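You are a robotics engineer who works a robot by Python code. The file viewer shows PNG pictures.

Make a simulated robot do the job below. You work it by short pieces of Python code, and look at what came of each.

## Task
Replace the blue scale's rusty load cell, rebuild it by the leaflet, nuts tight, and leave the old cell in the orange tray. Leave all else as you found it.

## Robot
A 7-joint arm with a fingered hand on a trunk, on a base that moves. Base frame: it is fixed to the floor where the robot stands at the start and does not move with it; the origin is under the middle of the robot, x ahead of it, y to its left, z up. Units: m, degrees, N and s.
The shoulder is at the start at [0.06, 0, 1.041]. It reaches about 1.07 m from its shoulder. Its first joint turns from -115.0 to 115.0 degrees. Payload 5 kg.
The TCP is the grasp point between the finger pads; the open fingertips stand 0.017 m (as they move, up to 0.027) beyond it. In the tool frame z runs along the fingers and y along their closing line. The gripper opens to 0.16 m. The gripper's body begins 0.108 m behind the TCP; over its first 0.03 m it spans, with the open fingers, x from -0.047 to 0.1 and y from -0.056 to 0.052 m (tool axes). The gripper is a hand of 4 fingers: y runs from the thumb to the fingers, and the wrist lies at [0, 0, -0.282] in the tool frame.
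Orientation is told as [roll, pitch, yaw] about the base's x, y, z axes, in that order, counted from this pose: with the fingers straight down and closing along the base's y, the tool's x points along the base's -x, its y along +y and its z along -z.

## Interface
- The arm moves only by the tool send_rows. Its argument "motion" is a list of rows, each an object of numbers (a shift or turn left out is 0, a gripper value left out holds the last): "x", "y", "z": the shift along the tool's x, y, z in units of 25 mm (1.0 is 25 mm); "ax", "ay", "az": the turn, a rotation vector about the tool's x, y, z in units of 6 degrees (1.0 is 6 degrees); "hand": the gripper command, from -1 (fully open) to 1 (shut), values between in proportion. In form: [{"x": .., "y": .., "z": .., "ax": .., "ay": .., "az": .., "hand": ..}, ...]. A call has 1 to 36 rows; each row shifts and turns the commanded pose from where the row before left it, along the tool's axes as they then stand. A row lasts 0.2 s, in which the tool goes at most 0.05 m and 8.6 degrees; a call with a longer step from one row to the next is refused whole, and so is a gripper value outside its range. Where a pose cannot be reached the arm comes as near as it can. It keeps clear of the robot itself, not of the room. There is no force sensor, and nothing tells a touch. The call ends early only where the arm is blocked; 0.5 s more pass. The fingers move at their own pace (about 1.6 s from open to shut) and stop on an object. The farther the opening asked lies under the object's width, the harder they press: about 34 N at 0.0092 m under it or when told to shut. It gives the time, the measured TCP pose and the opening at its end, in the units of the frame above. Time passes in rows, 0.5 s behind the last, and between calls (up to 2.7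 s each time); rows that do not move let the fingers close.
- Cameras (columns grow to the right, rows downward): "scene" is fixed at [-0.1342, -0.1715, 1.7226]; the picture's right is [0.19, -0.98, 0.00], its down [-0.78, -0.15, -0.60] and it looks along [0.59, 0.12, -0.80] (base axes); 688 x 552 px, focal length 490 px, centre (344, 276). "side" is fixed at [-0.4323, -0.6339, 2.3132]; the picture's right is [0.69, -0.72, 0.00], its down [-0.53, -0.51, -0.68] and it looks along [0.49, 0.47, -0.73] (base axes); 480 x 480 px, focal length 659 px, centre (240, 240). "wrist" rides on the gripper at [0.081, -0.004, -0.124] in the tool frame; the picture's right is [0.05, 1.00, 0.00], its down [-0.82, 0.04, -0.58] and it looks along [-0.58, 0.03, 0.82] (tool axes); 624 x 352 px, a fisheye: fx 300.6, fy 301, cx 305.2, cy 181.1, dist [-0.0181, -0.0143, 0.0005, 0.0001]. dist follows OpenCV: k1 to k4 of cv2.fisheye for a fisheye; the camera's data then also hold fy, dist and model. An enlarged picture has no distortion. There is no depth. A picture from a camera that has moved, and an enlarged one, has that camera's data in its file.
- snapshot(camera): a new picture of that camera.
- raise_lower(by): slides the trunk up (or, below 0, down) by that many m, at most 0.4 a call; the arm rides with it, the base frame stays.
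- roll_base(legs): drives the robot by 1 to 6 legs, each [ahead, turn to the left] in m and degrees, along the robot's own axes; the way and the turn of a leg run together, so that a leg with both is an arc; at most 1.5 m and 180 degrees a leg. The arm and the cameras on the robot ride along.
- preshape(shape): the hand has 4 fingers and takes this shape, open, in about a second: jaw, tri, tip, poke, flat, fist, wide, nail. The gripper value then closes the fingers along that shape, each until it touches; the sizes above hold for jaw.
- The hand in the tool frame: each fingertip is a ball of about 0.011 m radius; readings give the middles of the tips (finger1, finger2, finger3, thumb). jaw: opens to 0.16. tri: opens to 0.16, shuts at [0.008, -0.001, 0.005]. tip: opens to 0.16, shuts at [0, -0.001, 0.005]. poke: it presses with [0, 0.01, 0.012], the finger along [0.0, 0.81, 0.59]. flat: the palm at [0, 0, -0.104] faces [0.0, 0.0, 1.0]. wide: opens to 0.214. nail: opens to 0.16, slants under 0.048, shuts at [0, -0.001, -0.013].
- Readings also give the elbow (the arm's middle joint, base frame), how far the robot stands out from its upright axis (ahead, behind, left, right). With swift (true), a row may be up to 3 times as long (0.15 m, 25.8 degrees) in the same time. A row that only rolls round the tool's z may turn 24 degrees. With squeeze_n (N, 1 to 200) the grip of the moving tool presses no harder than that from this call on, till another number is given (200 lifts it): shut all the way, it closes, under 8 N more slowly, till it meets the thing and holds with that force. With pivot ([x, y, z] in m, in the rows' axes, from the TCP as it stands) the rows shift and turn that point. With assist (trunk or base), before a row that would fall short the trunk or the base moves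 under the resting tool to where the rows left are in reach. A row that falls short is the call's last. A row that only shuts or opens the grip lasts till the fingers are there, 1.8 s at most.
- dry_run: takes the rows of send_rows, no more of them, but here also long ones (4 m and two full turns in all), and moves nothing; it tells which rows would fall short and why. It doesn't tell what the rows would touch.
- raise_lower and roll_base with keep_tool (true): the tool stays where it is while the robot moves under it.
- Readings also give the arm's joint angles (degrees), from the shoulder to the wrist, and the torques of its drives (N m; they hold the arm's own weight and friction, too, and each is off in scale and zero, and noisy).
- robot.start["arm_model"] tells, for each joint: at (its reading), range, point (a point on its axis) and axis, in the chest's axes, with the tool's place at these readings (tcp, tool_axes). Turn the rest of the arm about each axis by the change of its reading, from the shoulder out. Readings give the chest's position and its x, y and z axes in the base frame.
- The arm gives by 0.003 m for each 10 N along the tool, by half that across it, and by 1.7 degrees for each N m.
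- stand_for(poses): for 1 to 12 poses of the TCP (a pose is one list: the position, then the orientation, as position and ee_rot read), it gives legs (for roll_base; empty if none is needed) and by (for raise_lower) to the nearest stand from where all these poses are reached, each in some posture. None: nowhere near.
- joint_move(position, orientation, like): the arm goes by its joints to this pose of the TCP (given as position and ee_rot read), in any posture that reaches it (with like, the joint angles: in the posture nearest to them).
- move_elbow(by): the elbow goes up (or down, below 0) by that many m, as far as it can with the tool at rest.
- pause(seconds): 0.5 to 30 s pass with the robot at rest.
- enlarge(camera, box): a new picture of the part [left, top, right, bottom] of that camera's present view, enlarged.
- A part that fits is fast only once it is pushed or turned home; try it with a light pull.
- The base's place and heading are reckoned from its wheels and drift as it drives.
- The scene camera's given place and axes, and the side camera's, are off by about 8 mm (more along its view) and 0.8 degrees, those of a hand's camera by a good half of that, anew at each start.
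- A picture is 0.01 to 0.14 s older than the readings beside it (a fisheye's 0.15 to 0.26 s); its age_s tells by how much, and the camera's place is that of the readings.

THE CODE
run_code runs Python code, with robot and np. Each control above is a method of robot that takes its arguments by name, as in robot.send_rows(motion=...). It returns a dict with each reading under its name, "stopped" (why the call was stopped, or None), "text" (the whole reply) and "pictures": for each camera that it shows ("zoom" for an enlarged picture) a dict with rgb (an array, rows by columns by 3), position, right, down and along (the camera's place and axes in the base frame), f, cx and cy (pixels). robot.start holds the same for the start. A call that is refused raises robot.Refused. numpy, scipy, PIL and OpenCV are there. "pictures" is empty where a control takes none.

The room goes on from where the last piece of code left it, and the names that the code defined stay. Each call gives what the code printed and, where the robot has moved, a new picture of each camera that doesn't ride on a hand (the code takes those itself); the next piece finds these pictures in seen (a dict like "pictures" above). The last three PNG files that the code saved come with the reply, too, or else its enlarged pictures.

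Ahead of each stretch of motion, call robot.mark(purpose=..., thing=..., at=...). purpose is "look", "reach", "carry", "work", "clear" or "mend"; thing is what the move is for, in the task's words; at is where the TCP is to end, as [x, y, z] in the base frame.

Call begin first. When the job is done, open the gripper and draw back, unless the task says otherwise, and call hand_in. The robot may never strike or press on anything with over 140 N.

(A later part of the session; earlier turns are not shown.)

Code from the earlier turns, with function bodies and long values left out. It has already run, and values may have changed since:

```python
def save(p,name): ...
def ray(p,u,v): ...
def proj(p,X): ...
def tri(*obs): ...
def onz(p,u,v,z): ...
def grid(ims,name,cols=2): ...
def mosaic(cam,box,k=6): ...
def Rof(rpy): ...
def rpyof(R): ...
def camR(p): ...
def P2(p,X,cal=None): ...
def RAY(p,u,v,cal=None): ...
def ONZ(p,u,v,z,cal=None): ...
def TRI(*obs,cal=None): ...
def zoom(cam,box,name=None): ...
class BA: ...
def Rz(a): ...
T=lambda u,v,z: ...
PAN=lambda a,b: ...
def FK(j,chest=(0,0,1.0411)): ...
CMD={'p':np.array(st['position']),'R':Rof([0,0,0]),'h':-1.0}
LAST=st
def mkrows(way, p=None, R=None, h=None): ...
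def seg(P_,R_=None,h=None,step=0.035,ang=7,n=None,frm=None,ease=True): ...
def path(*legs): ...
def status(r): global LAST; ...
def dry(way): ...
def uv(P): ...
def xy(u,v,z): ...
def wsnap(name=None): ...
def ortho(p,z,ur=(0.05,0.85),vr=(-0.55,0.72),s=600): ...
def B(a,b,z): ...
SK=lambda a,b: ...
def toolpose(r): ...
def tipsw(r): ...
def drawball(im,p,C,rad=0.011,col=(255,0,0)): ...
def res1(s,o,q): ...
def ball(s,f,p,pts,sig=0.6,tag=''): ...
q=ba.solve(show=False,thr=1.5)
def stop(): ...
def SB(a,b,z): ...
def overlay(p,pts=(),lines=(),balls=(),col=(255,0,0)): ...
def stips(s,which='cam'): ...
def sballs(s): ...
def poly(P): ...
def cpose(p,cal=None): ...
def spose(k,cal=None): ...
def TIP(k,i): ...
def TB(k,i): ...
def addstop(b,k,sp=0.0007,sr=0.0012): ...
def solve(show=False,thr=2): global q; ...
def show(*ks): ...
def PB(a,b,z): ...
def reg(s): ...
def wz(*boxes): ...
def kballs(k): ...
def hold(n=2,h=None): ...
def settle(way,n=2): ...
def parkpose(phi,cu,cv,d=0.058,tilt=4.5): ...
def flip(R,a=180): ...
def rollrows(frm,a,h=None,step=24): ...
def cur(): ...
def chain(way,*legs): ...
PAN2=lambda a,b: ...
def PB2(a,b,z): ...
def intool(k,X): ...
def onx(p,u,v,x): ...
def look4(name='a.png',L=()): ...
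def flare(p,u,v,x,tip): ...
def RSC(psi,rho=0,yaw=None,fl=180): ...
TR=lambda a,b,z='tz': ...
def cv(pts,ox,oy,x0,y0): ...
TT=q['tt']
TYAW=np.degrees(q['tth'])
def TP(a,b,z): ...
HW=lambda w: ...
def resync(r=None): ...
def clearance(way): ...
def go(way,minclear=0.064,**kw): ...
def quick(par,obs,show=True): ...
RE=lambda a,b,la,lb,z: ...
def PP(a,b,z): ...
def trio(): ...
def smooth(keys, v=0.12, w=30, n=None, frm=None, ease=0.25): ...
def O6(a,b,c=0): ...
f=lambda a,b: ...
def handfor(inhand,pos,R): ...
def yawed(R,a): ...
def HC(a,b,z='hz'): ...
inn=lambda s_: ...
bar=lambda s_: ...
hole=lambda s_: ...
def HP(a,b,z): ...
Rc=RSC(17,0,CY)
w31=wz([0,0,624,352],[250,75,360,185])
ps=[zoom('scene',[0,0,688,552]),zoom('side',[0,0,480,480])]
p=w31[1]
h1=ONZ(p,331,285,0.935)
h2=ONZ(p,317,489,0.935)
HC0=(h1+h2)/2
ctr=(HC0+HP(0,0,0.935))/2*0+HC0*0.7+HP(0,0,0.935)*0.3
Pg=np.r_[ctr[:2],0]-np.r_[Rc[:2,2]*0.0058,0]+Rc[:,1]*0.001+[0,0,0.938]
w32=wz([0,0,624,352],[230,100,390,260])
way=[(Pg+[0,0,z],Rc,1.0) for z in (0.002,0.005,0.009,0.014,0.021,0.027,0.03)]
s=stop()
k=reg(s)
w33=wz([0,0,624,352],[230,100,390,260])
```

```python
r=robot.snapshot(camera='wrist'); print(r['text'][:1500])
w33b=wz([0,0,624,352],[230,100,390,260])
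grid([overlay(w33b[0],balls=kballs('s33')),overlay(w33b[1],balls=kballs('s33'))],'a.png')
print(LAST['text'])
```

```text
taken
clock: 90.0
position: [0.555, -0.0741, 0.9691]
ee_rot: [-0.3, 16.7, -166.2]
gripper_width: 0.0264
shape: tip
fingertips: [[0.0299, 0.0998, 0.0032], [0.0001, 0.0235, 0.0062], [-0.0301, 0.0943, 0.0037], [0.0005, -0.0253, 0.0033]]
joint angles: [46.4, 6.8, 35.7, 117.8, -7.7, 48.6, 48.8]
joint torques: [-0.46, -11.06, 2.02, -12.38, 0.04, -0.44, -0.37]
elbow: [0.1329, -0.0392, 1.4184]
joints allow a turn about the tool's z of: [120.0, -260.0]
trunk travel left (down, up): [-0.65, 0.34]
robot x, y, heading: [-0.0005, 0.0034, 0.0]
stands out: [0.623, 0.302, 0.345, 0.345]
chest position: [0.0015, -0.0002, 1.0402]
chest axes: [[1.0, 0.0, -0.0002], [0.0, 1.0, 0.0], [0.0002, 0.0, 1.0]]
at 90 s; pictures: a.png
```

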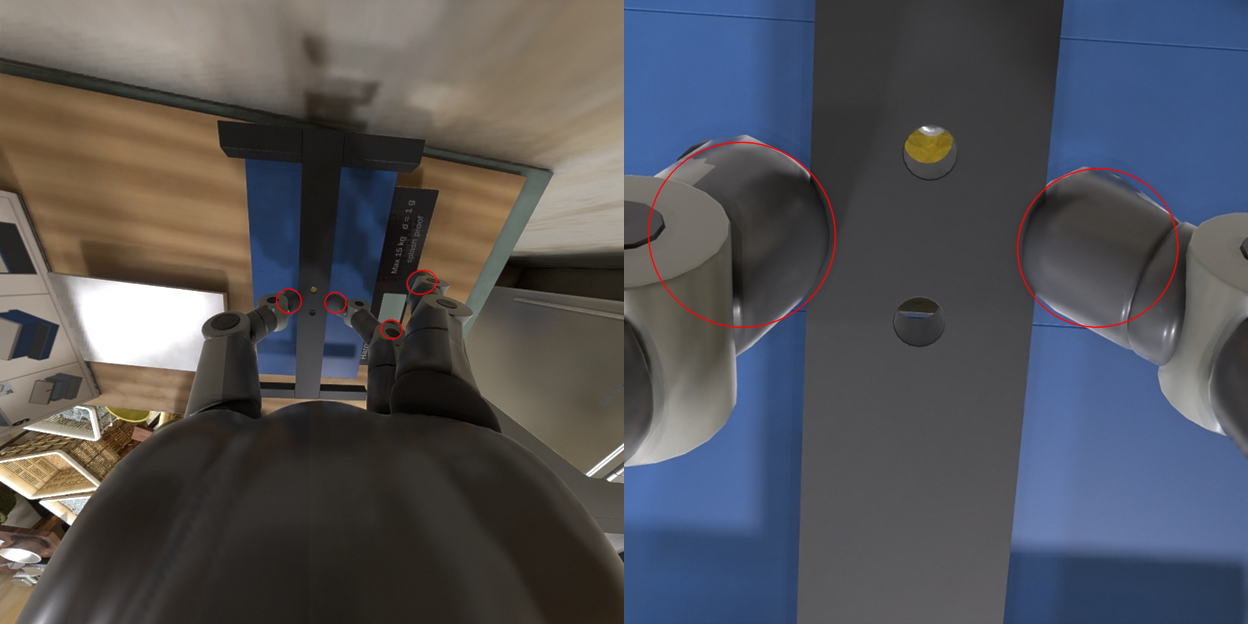

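```python
CAR_GRASP=dict(P=Pg.copy(),R=Rc.copy(),ctr=ctr.copy())
TY=np.degrees(TT) if abs(TT)<1 else TT
print(TY,TYAW)
yawP=-80.0
Rp=RSC(17,0,yawP)
cp=xy(0.405,0.124,0)
Pp=np.r_[cp[:2]-Rp[:2,2]*0.0058,0.886]
mid=xy(0.455,0.0,0.968)
way=smooth([(mid,RSC(17,0,-30),1.0),(Pp+[0,0,0.05],RSC(17,0,-74),1.0),(Pp+[0,0,0.018],Rp,1.0)],v=0.11,w=32)
print(len(way),clearance(way))
# corner sweep check
C_=np.array([[sa*0.132,sb*0.08,0] for sa in(1,-1) for sb in(1,-1)])
inh=(CAR_GRASP['R'].T@(Rz(q['hth'])@C_.T+(np.r_[ctr[:2],0.924]-CAR_GRASP['P'])[:,None])).T
for w_ in way[::2]:
    X=w_[0]+inh@w_[1].T; U=np.array([uv(x)[:2] for x in X]); print(np.round(uv(w_[0]),3),'u',np.round([U[:,0].min(),U[:,0].max()],3),'v',np.round([U[:,1].min(),U[:,1].max()],3),'z',round(X[:,2].min(),3))
r=dry(way)
```

```text
9.405287202822244 9.162338534544213
23 0.07207623663528251
[ 0.535 -0.162  0.968] u [0.4   0.674] v [-0.25  -0.072] z 0.954
[ 0.528 -0.148  0.968] u [0.397 0.662] v [-0.228 -0.067] z 0.954
[ 0.514 -0.121  0.968] u [0.375 0.656] v [-0.215 -0.025] z 0.954
[ 0.494 -0.084  0.968] u [0.347 0.646] v [-0.198  0.031] z 0.954
[ 0.476 -0.046  0.968] u [0.324 0.632] v [-0.177  0.085] z 0.954
[ 0.459 -0.009  0.968] u [0.307 0.614] v [-0.152  0.134] z 0.954
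[0.442 0.032 0.966] u [0.296 0.591] v [-0.121  0.183] z 0.952
[0.423 0.078 0.96 ] u [0.291 0.559] v [-0.077  0.231] z 0.946
[0.409 0.114 0.948] u [0.296 0.525] v [-0.036  0.262] z 0.934
[0.405 0.126 0.935] u [0.313 0.5  ] v [-0.016  0.264] z 0.921
[0.405 0.126 0.913] u [0.322 0.491] v [-0.011  0.259] z 0.899
[0.405 0.126 0.904] u [0.325 0.487] v [-0.009  0.257] z 0.89
would fall short: row 19, 20, 21, 23 (row 19: joint 2, 7 at its end (1 is at the shoulder); short by 0.009 m and 5.0 degrees; another posture of the arm reaches the last pose; with assist the robot looks for a place from which the rows are in reach)
fingertips at the last pose, as now bent (base frame): [[0.286, 0.144, 0.911], [0.356, 0.185, 0.899], [0.281, 0.201, 0.892], [0.403, 0.194, 0.901]]
at 90 s; pictures: scene, side
```

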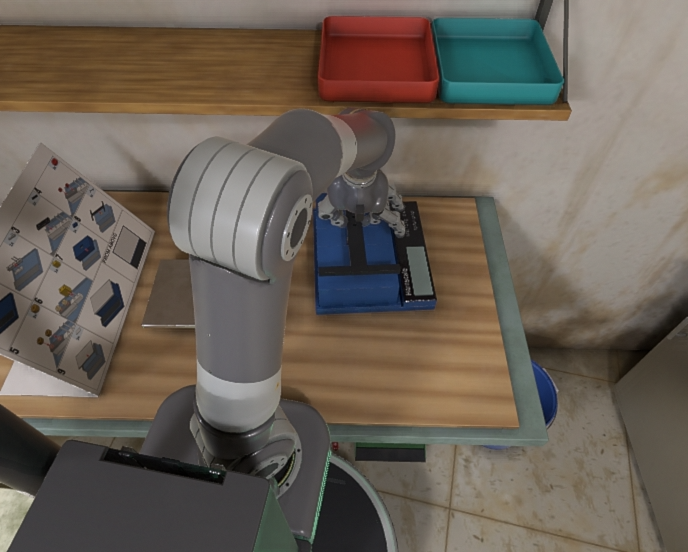

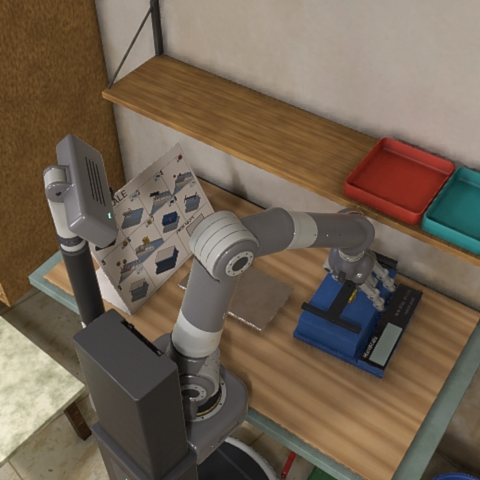

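```python
yawP=100.0
Rp=RSC(17,0,yawP)
cp=xy(0.428,0.124,0)
Pp=np.r_[cp[:2]-Rp[:2,2]*0.0058,0.886]
mid=xy(0.465,0.0,0.968)
way=smooth([(mid,RSC(17,0,52),1.0),(Pp+[0,0,0.05],RSC(17,0,95),1.0),(Pp+[0,0,0.018],Rp,1.0)],v=0.11,w=32)
print(len(way),clearance(way))
for w_ in way[::2]:
    X=w_[0]+inh@w_[1].T; U=np.array([uv(x)[:2] for x in X]); print(np.round(uv(w_[0]),3),'u',np.round([U[:,0].min(),U[:,0].max()],3),'v',np.round([U[:,1].min(),U[:,1].max()],3),'z',round(X[:,2].min(),3))
r=dry(way)
if 'short' not in r['text'].split('\n')[0] or 'no row' in r['text'].lower():
    robot.mark(purpose='carry',thing='pan carrier',at=Pp.tolist())
    go(settle(way,1))
    s=stop();k=reg(s); w34=wz([0,0,624,352],[230,100,390,260])
    grid([overlay(w34[0],balls=kballs(k)),overlay(w34[1],balls=kballs(k))],'a.png')
```

```text
22 0.07203611659165637
[ 0.535 -0.162  0.968] u [0.399 0.675] v [-0.251 -0.07 ] z 0.954
[ 0.528 -0.147  0.968] u [0.387 0.671] v [-0.243 -0.048] z 0.954
[ 0.514 -0.117  0.968] u [0.367 0.663] v [-0.226 -0.004] z 0.954
[ 0.496 -0.077  0.968] u [0.344 0.65 ] v [-0.202  0.052] z 0.954
[ 0.479 -0.038  0.968] u [0.326 0.634] v [-0.175  0.104] z 0.954
[0.465 0.001 0.968] u [0.314 0.617] v [-0.146  0.151] z 0.954
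[0.45  0.045 0.965] u [0.31  0.591] v [-0.107  0.201] z 0.951
[0.437 0.091 0.956] u [0.313 0.56 ] v [-0.06   0.245] z 0.942
[0.429 0.119 0.943] u [0.328 0.529] v [-0.022  0.264] z 0.929
[0.428 0.122 0.925] u [0.342 0.512] v [-0.011  0.259] z 0.911
[0.428 0.122 0.906] u [0.346 0.508] v [-0.008  0.256] z 0.892
every row is in reach
fingertips at the last pose, as now bent (base frame): [[0.494, 0.237, 0.911], [0.424, 0.197, 0.899], [0.499, 0.18, 0.892], [0.377, 0.188, 0.901]]
t 95.0 pos [0.4031, 0.1901, 0.9034] rot [-0.2, 17.1, -80.3] err mm [ 0.8 -0.5 -0.6] deg [ 0.1  0.2 -0.2] w 0.0264 stopped None
   j [25.9, 5.8, 44.4, 130.8, 5.2, 51.4, -18.4] tq [-0.39, -7.82, 1.84, -9.95, 0.46, 0.2, -0.41] elbow [0.1317, -0.0051, 1.426] chest 1.0402
stop 34 read-cmd [ 0.8 -0.5 -0.6] [ 0.07  0.21 -0.24] cam-cmd [ 0.9  1.6 -1.4] [ 0.07  0.03 -0.08] tips [[0.0299, 0.0998, 0.0032], [0.0001, 0.0235, 0.0062], [-0.0301, 0.0943, 0.0037], [-0.0001, -0.0254, 0.0032]]
at 95 s; pictures: scene, side, a.png
```

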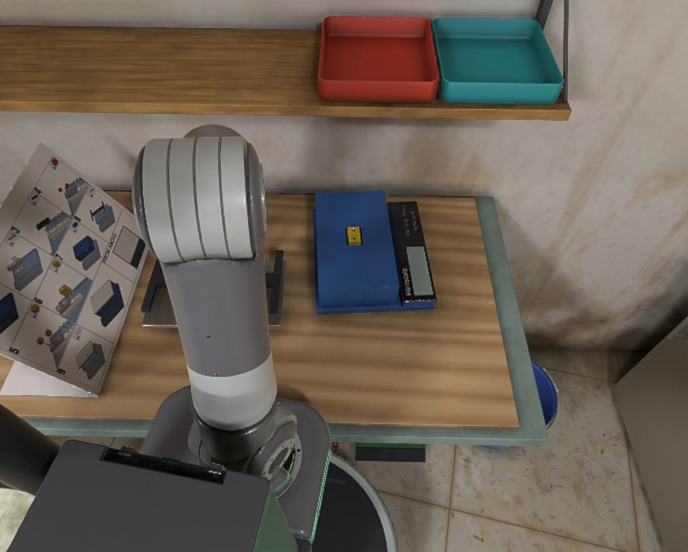

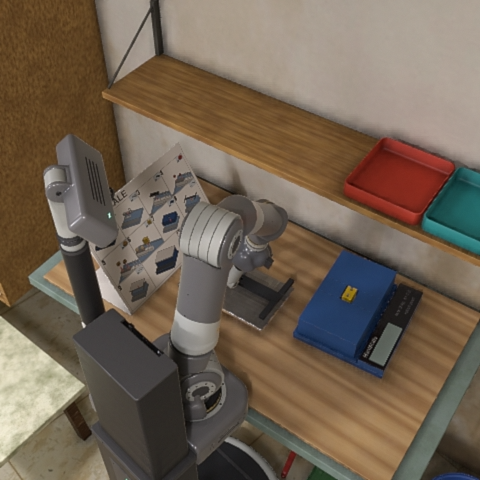

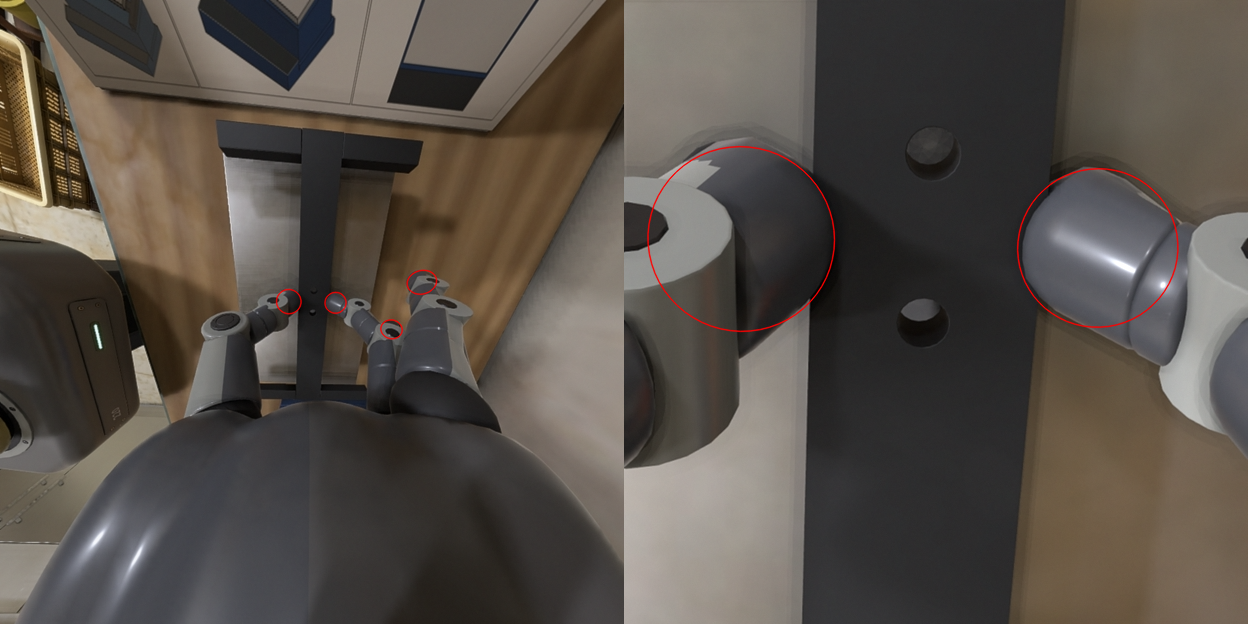

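```python
way=[(Pp+[0,0,z],Rp,1.0) for z in (0.012,0.006,0.002,0.0,0.0)]
go(way,quiet=True)
robot.mark(purpose='clear',thing='pan carrier',at=(Pp+[0,0,0.0]).tolist())
go([(Pp+[0,0,0.0005],Rp,HW(0.052))]*2)
CAR_PARK=dict(P=Pp.copy(),R=Rp.copy())
s=stop();k=reg(s); w35=wz([0,0,624,352],[230,100,390,260])
zc=[zoom('scene',[295,180,445,330]),zoom('side',[285,240,430,385])]
zb=[zoom('scene',[324,206,384,266]),zoom('side',[320,264,380,324])]
grid([overlay(w35[0],balls=kballs(k)),overlay(w35[1],balls=kballs(k))],'a.png')
grid([z['rgb'] for z in zc+zb],'b.png')
```

```text
t 97.9 pos [0.4022, 0.1904, 0.888] rot [-0.3, 17.2, -80.3] err mm [-0.1 -0.2  1.5] deg [ 0.1  0.3 -0.2] w 0.0389 stopped None
   j [28.8, 8.7, 48.2, 131.7, 3.6, 47.8, -15.4] tq [0.26, -7.69, 2.36, -8.34, 0.14, -0.12, -0.36] elbow [0.1492, -0.0143, 1.4186] chest 1.0399
stop 35 read-cmd [-0.1 -0.2  1.5] [ 0.15  0.32 -0.21] cam-cmd [-0.  -0.   2.9] [ 0.07  0.06 -0.14] tips [[0.0297, 0.1129, -0.0049], [-0.0008, 0.0196, 0.0008], [-0.0303, 0.1142, -0.005], [0.0001, -0.028, 0.0012]]
at 98 s; pictures: scene, side, a.png, b.png
```

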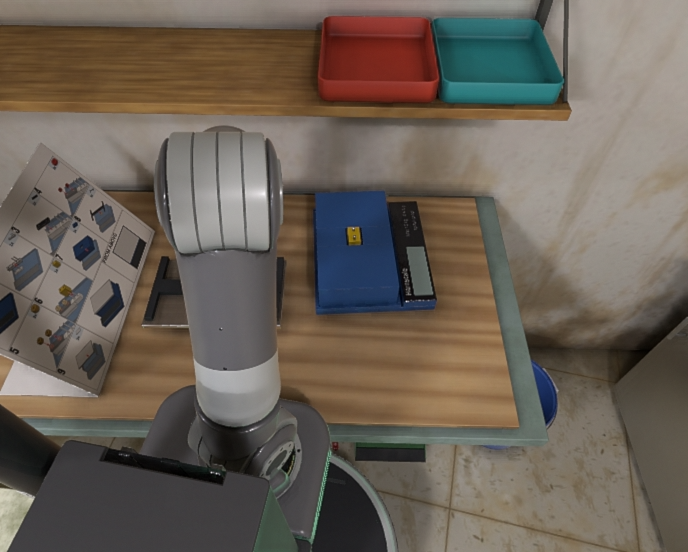

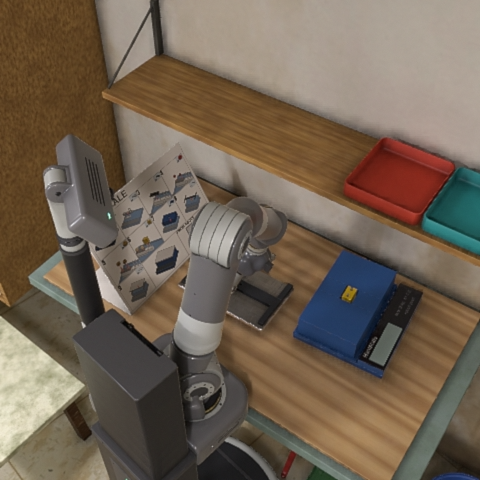

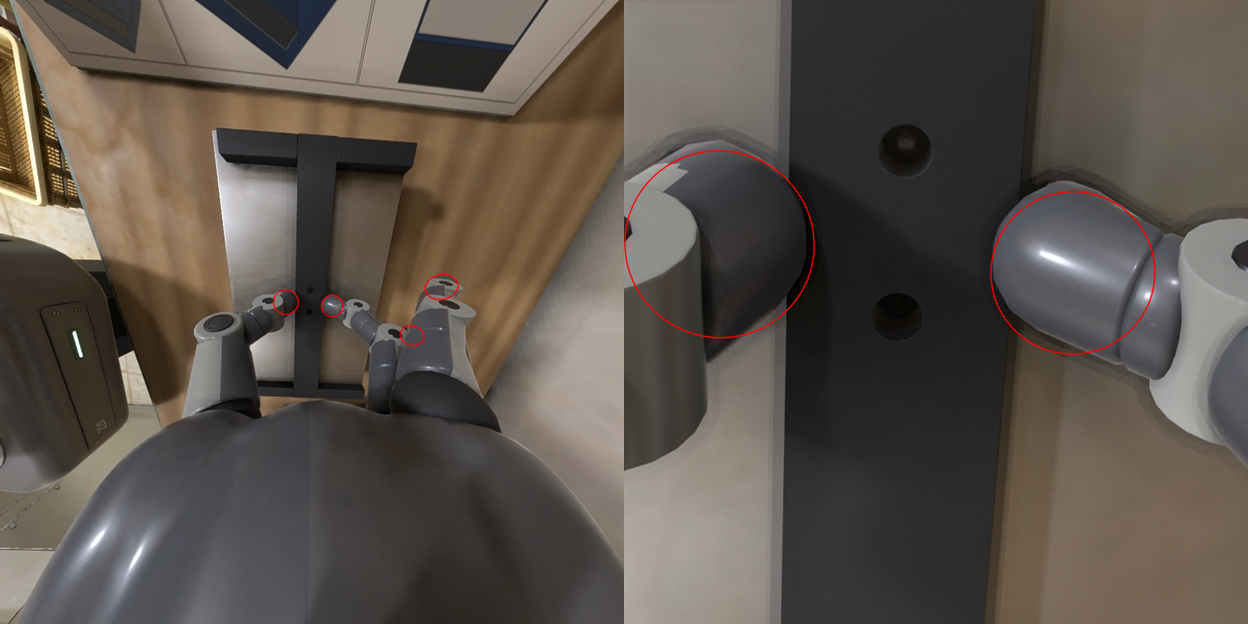

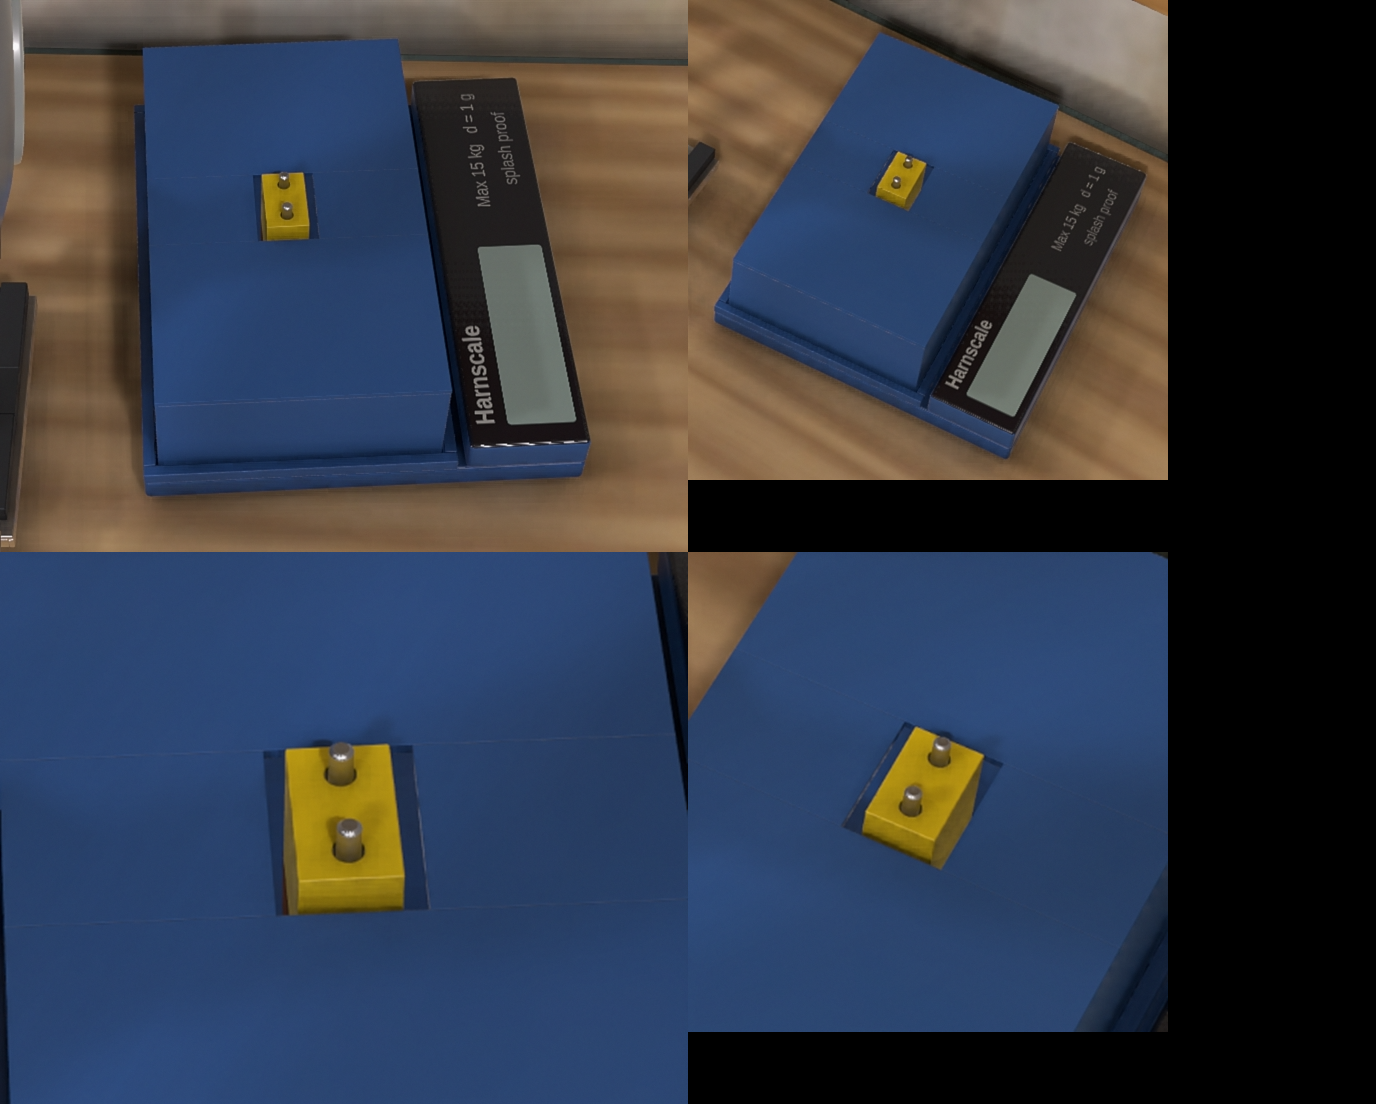

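```python
go([(Pp+[0,0,0.002],Rp,HW(0.058)),(Pp+[0,0,0.003],Rp,HW(0.058))])
s=stop();k=reg(s); w36=wz([0,0,624,352],[230,100,390,260])
grid([overlay(w36[0],balls=kballs(k)),overlay(w36[1],balls=kballs(k))],'a.png')
```

```text
t 99.1 pos [0.4021, 0.19, 0.8892] rot [-0.1, 17.2, -80.3] err mm [-0.2 -0.6  0.2] deg [ 0.2  0.1 -0.3] w 0.0416 stopped None
   j [29.0, 8.2, 48.3, 131.8, 4.0, 48.0, -15.8] tq [-0.31, -6.96, 2.17, -8.5, 0.2, 0.47, -0.37] elbow [0.1462, -0.015, 1.4222] chest 1.0399
stop 36 read-cmd [-0.2 -0.6  0.2] [ 0.18  0.13 -0.27] cam-cmd [-0.8  1.3 -0.4] [ 0.09  0.15 -0.08] tips [[0.0297, 0.1191, -0.0104], [-0.0001, 0.0168, 0.0001], [-0.03, 0.1195, -0.0107], [0.0, -0.0308, 0.001]]
at 99 s; pictures: scene, side, a.png
```

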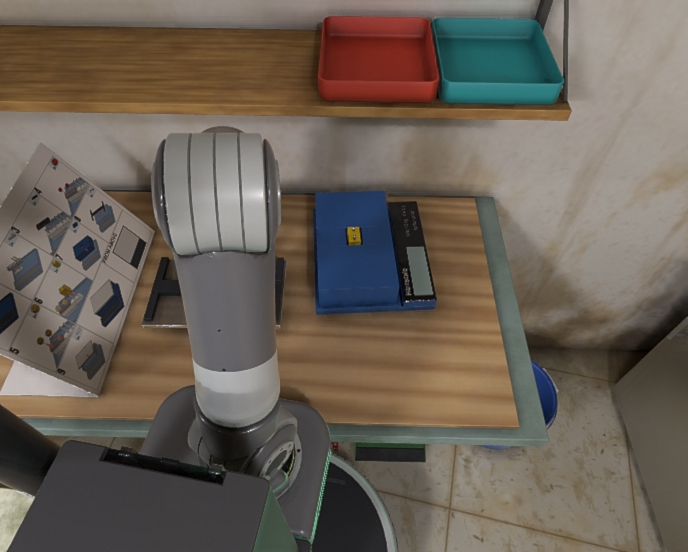

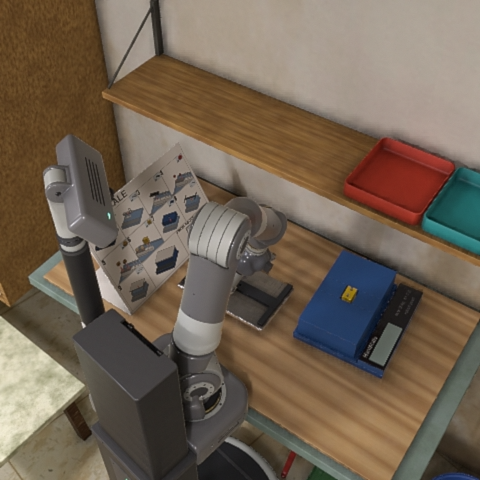

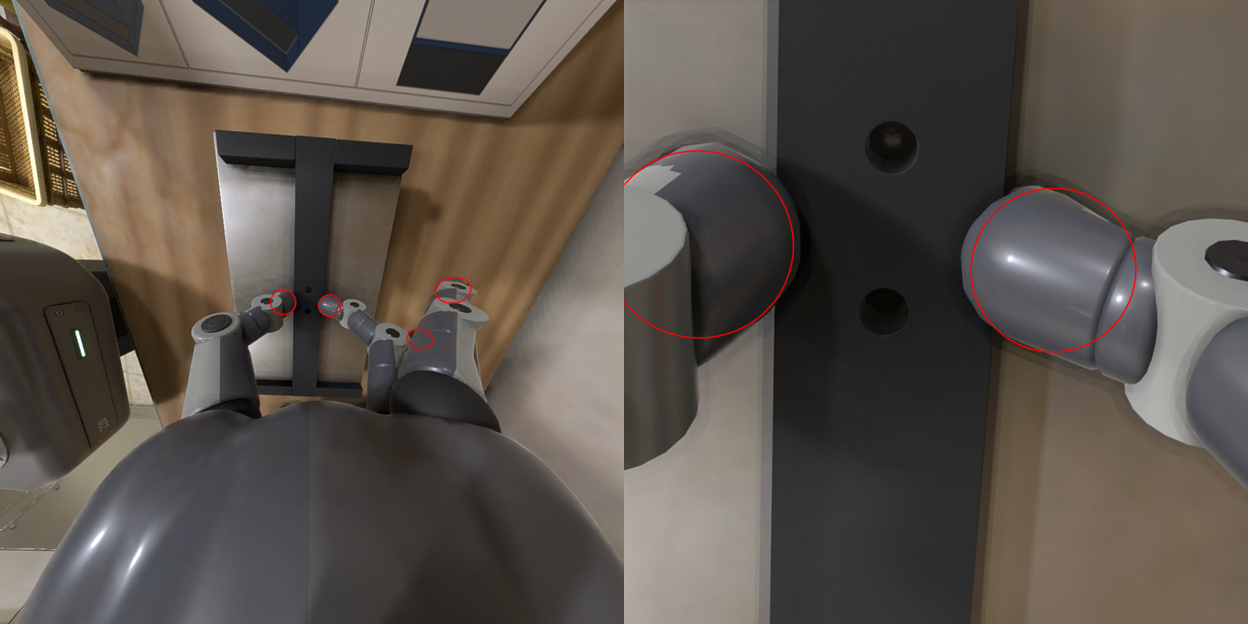

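```python
z0=zoom('side',[205,245,285,325])
robot.mark(purpose='clear',thing='pan carrier',at=(Pp+[0,0,0.025]).tolist())
go([(Pp+[0,0,z],Rp,HW(0.058)) for z in (0.005,0.008,0.012,0.018,0.025)])
s=stop();k=reg(s); w37=wz([0,0,624,352],[230,100,390,260])
z1=zoom('side',[205,245,285,325])
grid([overlay(w37[0],balls=kballs(k)),overlay(w37[1],balls=kballs(k)),z0['rgb'],z1['rgb']],'a.png')
```

```text
t 100.9 pos [0.4023, 0.191, 0.9131] rot [-0.1, 17.1, -80.3] err mm [0.  0.4 2.1] deg [ 0.1  0.1 -0.3] w 0.0584 stopped None
   j [30.1, 4.8, 48.5, 130.5, 5.0, 52.9, -18.8] tq [-0.75, -6.09, 1.91, -9.59, 0.28, 0.1, -0.34] elbow [0.125, -0.0052, 1.4217] chest 1.0399
stop 37 read-cmd [0.  0.4 2.1] [ 0.08  0.11 -0.27] cam-cmd [0.1 0.3 1.7] [ 0.11  0.02 -0.08] tips [[0.0296, 0.1248, -0.0142], [0.0005, 0.0391, 0.0062], [-0.0303, 0.1252, -0.0155], [0.0001, -0.0432, 0.0045]]
at 101 s; pictures: scene, side, a.png
```

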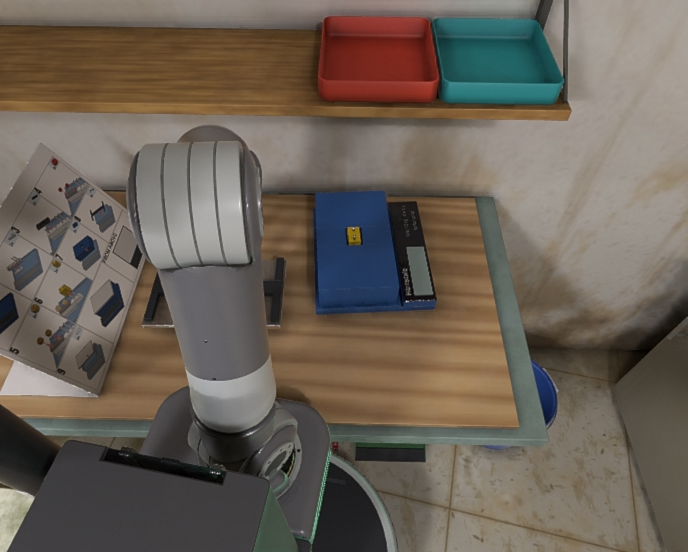

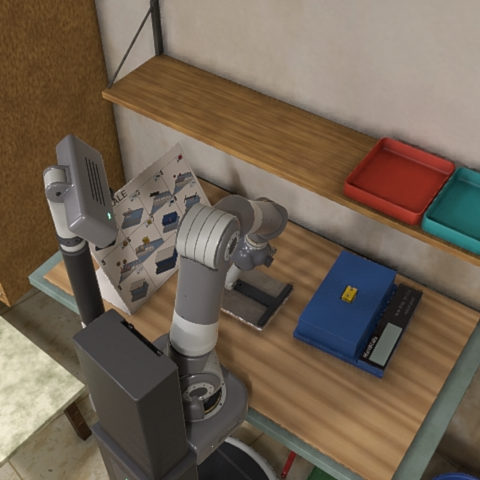

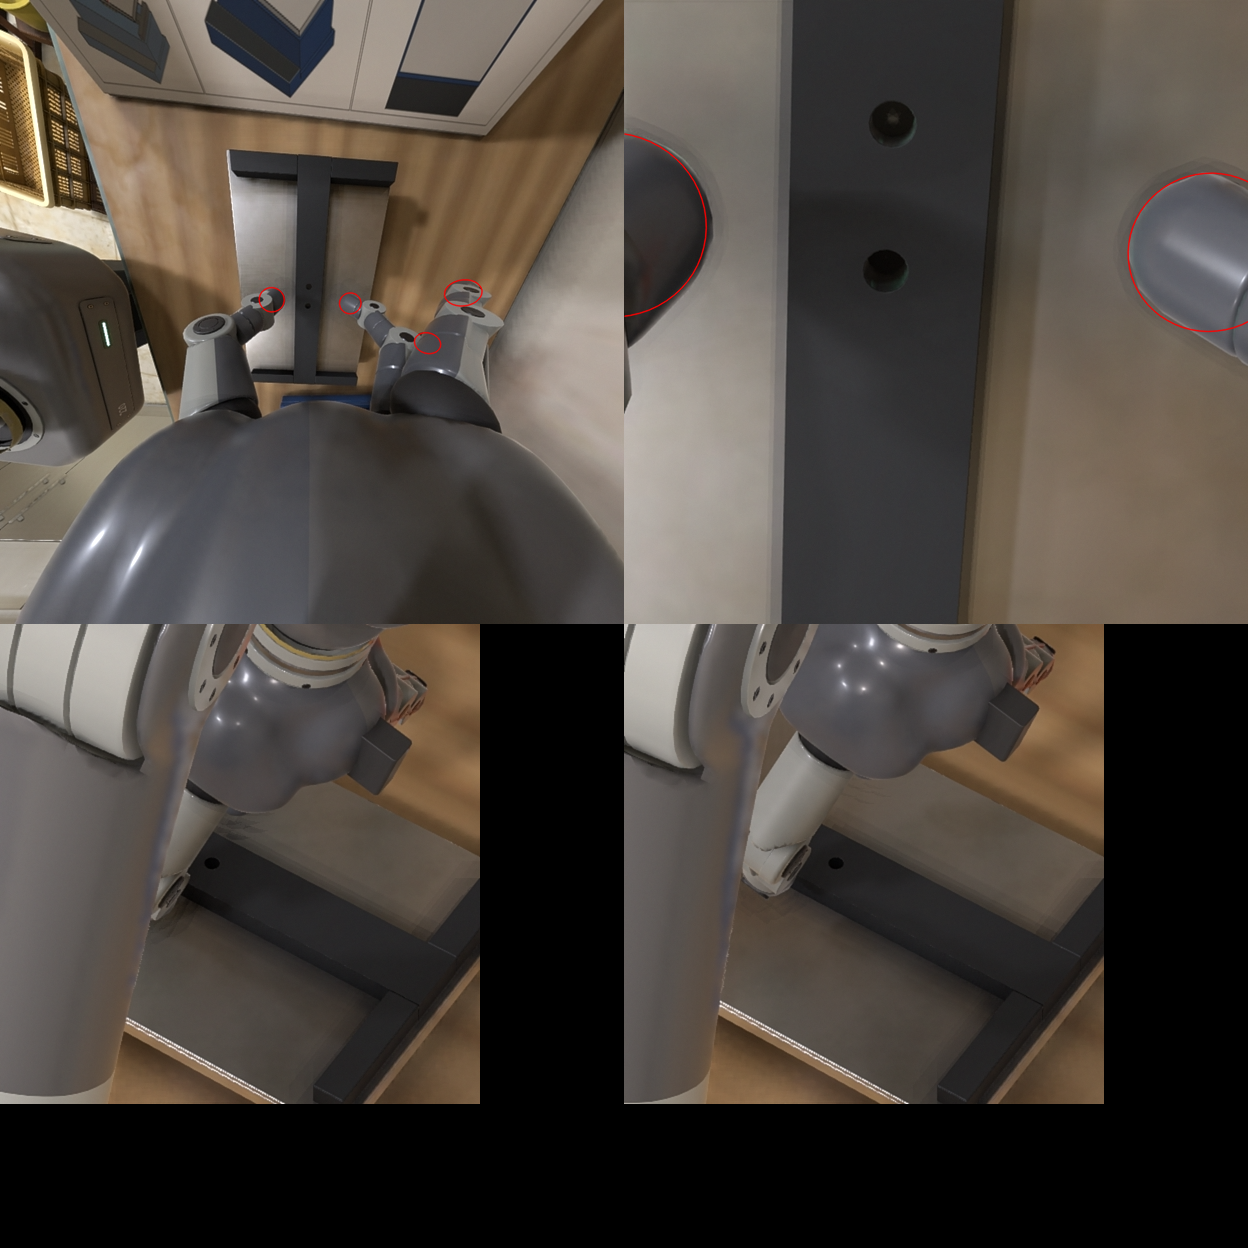

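```python
X,res=TRI((w37[1],261,271),(z1,212,239)); print('hole',X,res)
for z in (0.876,0.879,0.882,0.885,0.888):
    print(z,np.linalg.norm(ONZ(w37[1],268,124,z)-ONZ(w37[1],261,271,z)))
zs=zoom('side',[235,275,300,340]); zq=zoom('scene',[130,245,300,340])
wa=wz([210,0,410,70],[220,250,380,310])
grid([zs['rgb'],zq['rgb'],wa[0]['rgb'],wa[1]['rgb']],'a.png')
print([ (p['rgb'].shape) for p in (zs,zq,wa[0],wa[1])])
```

```text
hole [0.39789915 0.17959931 0.88005689] [array([-2.1, -2.2]), array([ 1. , -0.3])]
0.876 0.024783561176333586
0.879 0.024372446121455112
0.882 0.02396133106657665
0.885 0.02355021601169819
0.888 0.0231391009568197
[(480, 480, 3), (552, 688, 3), (624, 624, 3), (624, 624, 3)]
at 101 s; pictures: a.png
```

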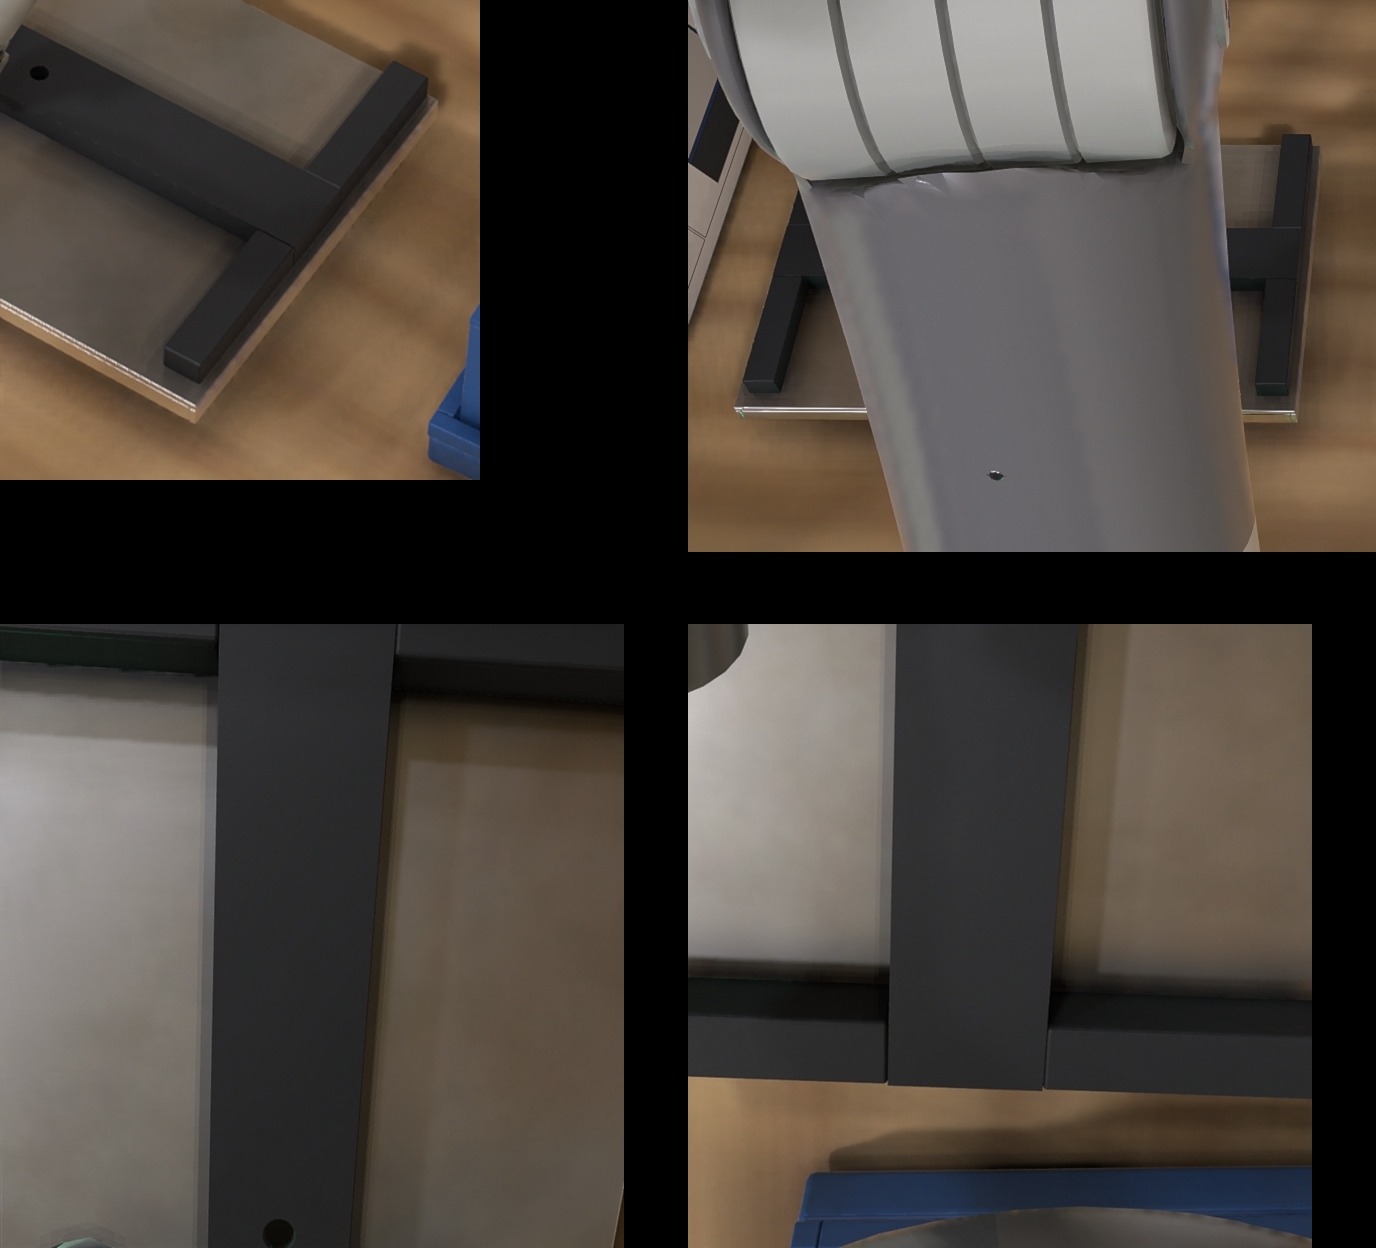

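```python
def RECT(c,th,l,w,z): return lambda a,b:(lambda q:np.r_[q[c],0]+Rz(q[th])@np.array([a*q[l],b*q[w],q[z]]))
CV=RECT('cvc','cvt','cvl','cvw','cvz')
obs=[]
for p,pts in ((zc[0],[(143,48),(399,40),(451,391),(156,405)]),(zc[1],[(194,34),(370,105),(236,347),(45,262)])):
    for (a,b),(u_,v_) in zip([(1,1),(1,-1),(-1,-1),(-1,1)],pts): obs.append(('p',CV(a,b),p,u_,v_))
cv=quick(dict(cvc=np.array([0.556,-0.074]),cvt=0.24,cvl=0.139,cvw=0.0825,cvz=0.9166),obs)
print(np.degrees(cv['cvt']))
toS=lambda X:np.round((np.asarray(X)-SB(0,0,0))@Rz(q['bth']),4)
for nm,A,Bp in (('pins',[(341,198),(349,274)],[(254,192),(224,240)]),('block',[(285,197),(389,192),(403,324),(299,329)],[(228,175),(296,204),(247,289),(175,259)]),('hole',[(264,200),(412,194),(429,357),(276,364)],[(219,170),(315,211),(253,317),(154,274)])):
    for a_,b_ in zip(A,Bp):
        X,res=TRI((zb[0],*a_),(zb[1],*b_)); print(nm,toS(X),res)
print(toS(np.r_[cv['cvc'],cv['cvz']]))
print(robot.start['text'][:3000])
```

```text
cost 3.3286114538084597 16
{'cvc': array([ 0.5553, -0.0744]), 'cvt': np.float64(0.24), 'cvl': np.float64(0.1389), 'cvw': np.float64(0.081), 'cvz': np.float64(0.9173)} {'cvc': array([0.002 , 0.0007]), 'cvt': np.float64(0.0026), 'cvl': np.float64(0.0006), 'cvw': np.float64(0.0004), 'cvz': np.float64(0.0025)}
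13.750500808725315
pins [0.0131 0.     0.9307] [array([0.3, 0.9]), array([ 0.1, -0.7])]
pins [-0.0119  0.      0.9321] [array([0.1, 0.5]), array([ 0.1, -0.4])]
block [0.0228 0.0126 0.9214] [array([0.1, 0.5]), array([ 0. , -0.3])]
block [ 0.0224 -0.0123  0.922 ] [array([0.2, 0.8]), array([ 0.1, -0.6])]
block [-0.018  -0.0125  0.9206] [array([0.1, 0.5]), array([ 0.1, -0.4])]
block [-0.0221  0.0123  0.9253] [array([0.1, 0.3]), array([ 0. , -0.2])]
hole [0.0276 0.0174 0.9156] [array([-0.1, -0.4]), array([-0. ,  0.3])]
hole [ 0.0262 -0.0182  0.9173] [array([-0.2, -0.6]), array([-0.1,  0.5])]
hole [-0.0248 -0.0181  0.9166] [array([-0. , -0.1]), array([-0. ,  0.1])]
hole [-0.0246  0.0178  0.9161] [array([-0.1, -0.2]), array([-0. ,  0.2])]
[-4.000e-04 -7.000e-04  9.173e-01]
clock: 0.0
position: [0.3644, -0.5126, 1.081]
ee_rot: [-0.1, 0.1, 0.0]
gripper_width: 0.16
shape: jaw
fingertips: [[0.0306, 0.0906, 0.0071], [0.0001, 0.0901, 0.007], [-0.03, 0.0896, 0.007], [0.0003, -0.0926, 0.0033]]
joint angles: [76.7, 27.1, 26.4, 72.1, -42.8, 100.4, -172.5]
joint torques: [-0.36, -20.75, 3.42, -11.82, -0.13, 0.17, -0.33]
elbow: [0.1254, -0.1975, 1.367]
trunk travel left (down, up): [-0.65, 0.34]
robot x, y, heading: [-0.0005, 0.0034, 0.0]
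stands out: [0.426, 0.302, 0.345, 0.621]
chest position: [-0.0009, 0.0001, 1.0411]
chest axes: [[1.0, 0.0, 0.0], [0.0, 1.0, 0.0001], [0.0, -0.0001, 1.0]]
at 101 s; pictures: none, as the robot has not moved
```

```python
CVY=13.75
Rv=RSC(17,-1.5,CVY)
CV0=np.r_[cv['cvc'],0.9166]
Pv=CV0+Rz(np.radians(CVY))@np.array([0.001,0,-0.014])
hov=Pv+[0,0,0.066]
way=smooth([(Pp+[0.012,-0.03,0.06],RSC(17,0,90),None),(xy(0.48,-0.04,0.968),RSC(17,-0.7,48),None),(hov,Rv,None)],v=0.2,w=40)
print(len(way),clearance(way))
robot.mark(purpose='reach',thing='blue cover',at=Pv.tolist())
go(way,squeeze_n=200)
r=robot.preshape(shape='wide'); CMD['h']=-1; status(r)
s=stop();k=reg(s); w38=wz([0,0,624,352],[240,110,380,250])
CVL=poly([np.r_[cv['cvc'],0]+Rz(cv['cvt'])@np.array([a*0.139,b*0.081,0.9166]) for a,b in((1,1),(1,-1),(-1,-1),(-1,1))])
grid([overlay(w38[0],lines=CVL,balls=kballs(k)),overlay(w38[1],pts=[SB(0.012,0,0.932),SB(-0.012,0,0.932)])],'a.png')
```

```text
15 0.07163935353373091
t 104.4 pos [0.5544, -0.0741, 0.969] rot [1.5, 16.7, -165.9] err mm [-1.9  0.   0.4] deg [-0.   0.3 -0.1] w 0.0584 stopped None
   j [43.3, 5.9, 33.2, 118.3, -9.1, 47.5, 50.8] tq [-0.68, -11.0, 1.84, -11.09, -0.17, -0.47, -0.32] elbow [0.128, -0.034, 1.4215] chest 1.0399
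t 105.3 pos [0.5544, -0.0739, 0.969] rot [1.6, 16.7, -165.8] err mm [-1.9  0.2  0.4] deg [-0.1  0.3 -0. ] w 0.1704 stopped None
   j [43.3, 5.9, 33.2, 118.4, -9.0, 47.5, 50.7] tq [-0.36, -10.75, 1.7, -11.49, -0.14, -0.44, -0.33] elbow [0.128, -0.034, 1.4215] chest 1.0399
stop 38 read-cmd [-1.9  0.2  0.4] [-0.1   0.28 -0.02] cam-cmd [0.2 0.9 0.2] [-0.12  0.12  0.11] tips [[0.0295, 0.1186, -0.0109], [0.0002, 0.1126, -0.0078], [-0.03, 0.1187, -0.0122], [-0.0003, -0.1139, -0.0107]]
at 105 s; pictures: scene, side, a.png
```

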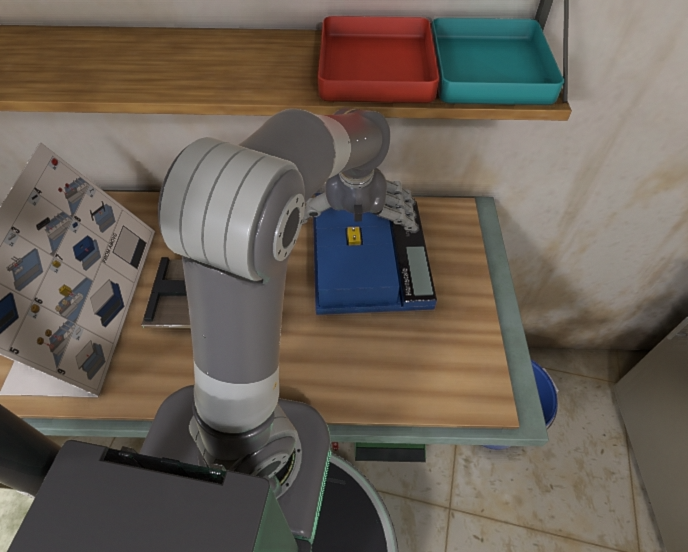

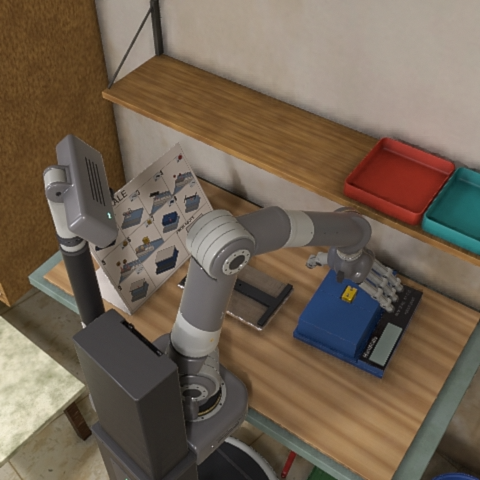

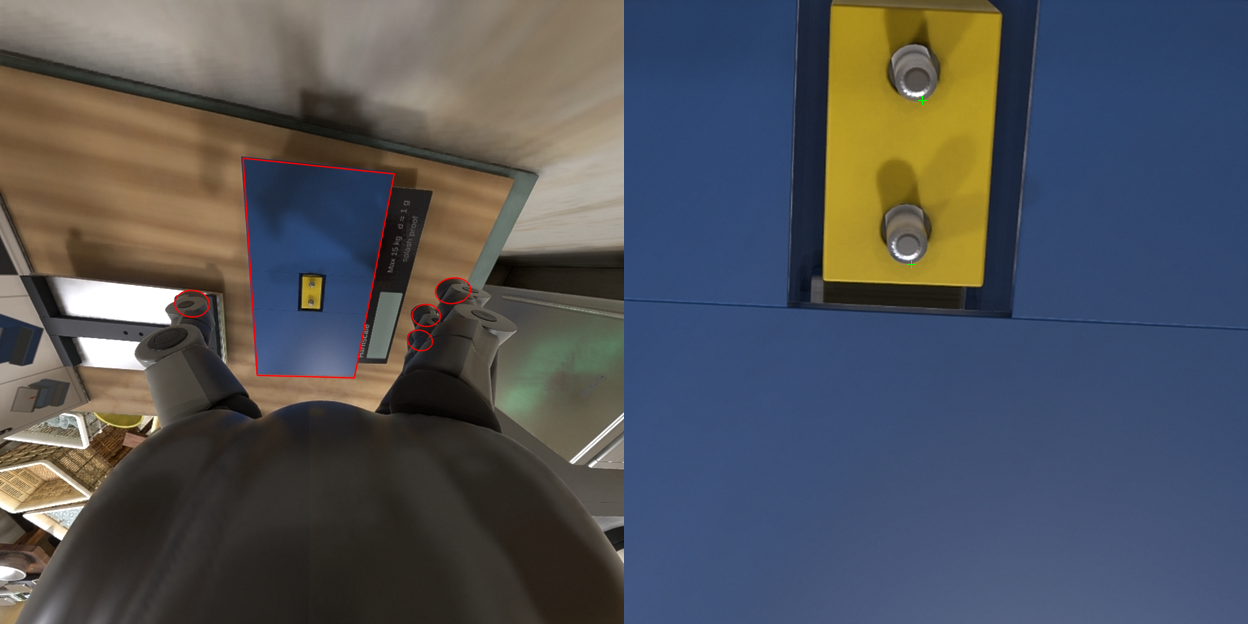

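```python
way=smooth([(Pv+[0,0,0.02],Rv,-0.82),(Pv,Rv,-0.78)],v=0.09)
go(way+[(Pv,Rv,1.0)]*4,squeeze_n=200)
s=stop();k=reg(s); w39=wz([0,0,624,352],[240,110,380,250]); c39=look4('b.png',CVL)
robot.mark(purpose='carry',thing='blue cover',at=(Pv+[0,0,0.1]).tolist())
go(settle([(Pv+[0,0,z],Rv,1.0) for z in (0.001,0.0025,0.004,0.0055,0.007,0.0085,0.01)],1))
s=stop();k=reg(s); w40=wz([0,0,624,352],[240,110,380,250]); c40=look4('c.png',CVL)
grid([overlay(w39[0],lines=CVL),w39[1]['rgb'],overlay(w40[0],lines=CVL),w40[1]['rgb']],'a.png')
```

```text
t 109.1 pos [0.5563, -0.0741, 0.9067] rot [1.0, 16.6, -166.1] err mm [-0.   0.   4.1] deg [ 0.4  0.5 -0.1] w 0.157 stopped None
   j [44.0, 12.8, 35.0, 122.0, -12.1, 37.0, 58.1] tq [-1.38, -8.88, 3.05, -7.32, -0.3, 0.0, -0.53] elbow [0.1594, -0.0655, 1.4102] chest 1.0404
stop 39 read-cmd [-0.   0.   4.1] [ 0.43  0.51 -0.14] cam-cmd [-0.3  1.1  4.1] [ 0.4   0.52 -0.07] tips [[0.0307, 0.0891, 0.0074], [-0.0002, 0.0902, 0.0058], [-0.0298, 0.0932, 0.0038], [-0.0001, -0.0953, 0.0021]]
t 110.8 pos [0.5561, -0.074, 0.9129] rot [1.5, 17.0, -166.0] err mm [-0.2  0.1  0.3] deg [ 0.1  0.  -0.2] w 0.1566 stopped None
   j [44.2, 11.7, 35.1, 122.2, -11.6, 37.2, 57.6] tq [-0.46, -12.88, 2.7, -11.55, -0.1, -0.58, -0.32] elbow [0.1536, -0.0592, 1.4122] chest 1.0403
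stop 40 read-cmd [-0.2  0.1  0.3] [ 0.06  0.01 -0.19] cam-cmd [-0.9  0.4 -0.8] [ 0.02  0.08 -0.03] tips [[0.0302, 0.0881, 0.0071], [0.0001, 0.0886, 0.0057], [-0.0307, 0.0908, 0.005], [0.0004, -0.0961, 0.0011]]
at 111 s; pictures: scene, side, b.png, c.png, a.png
```

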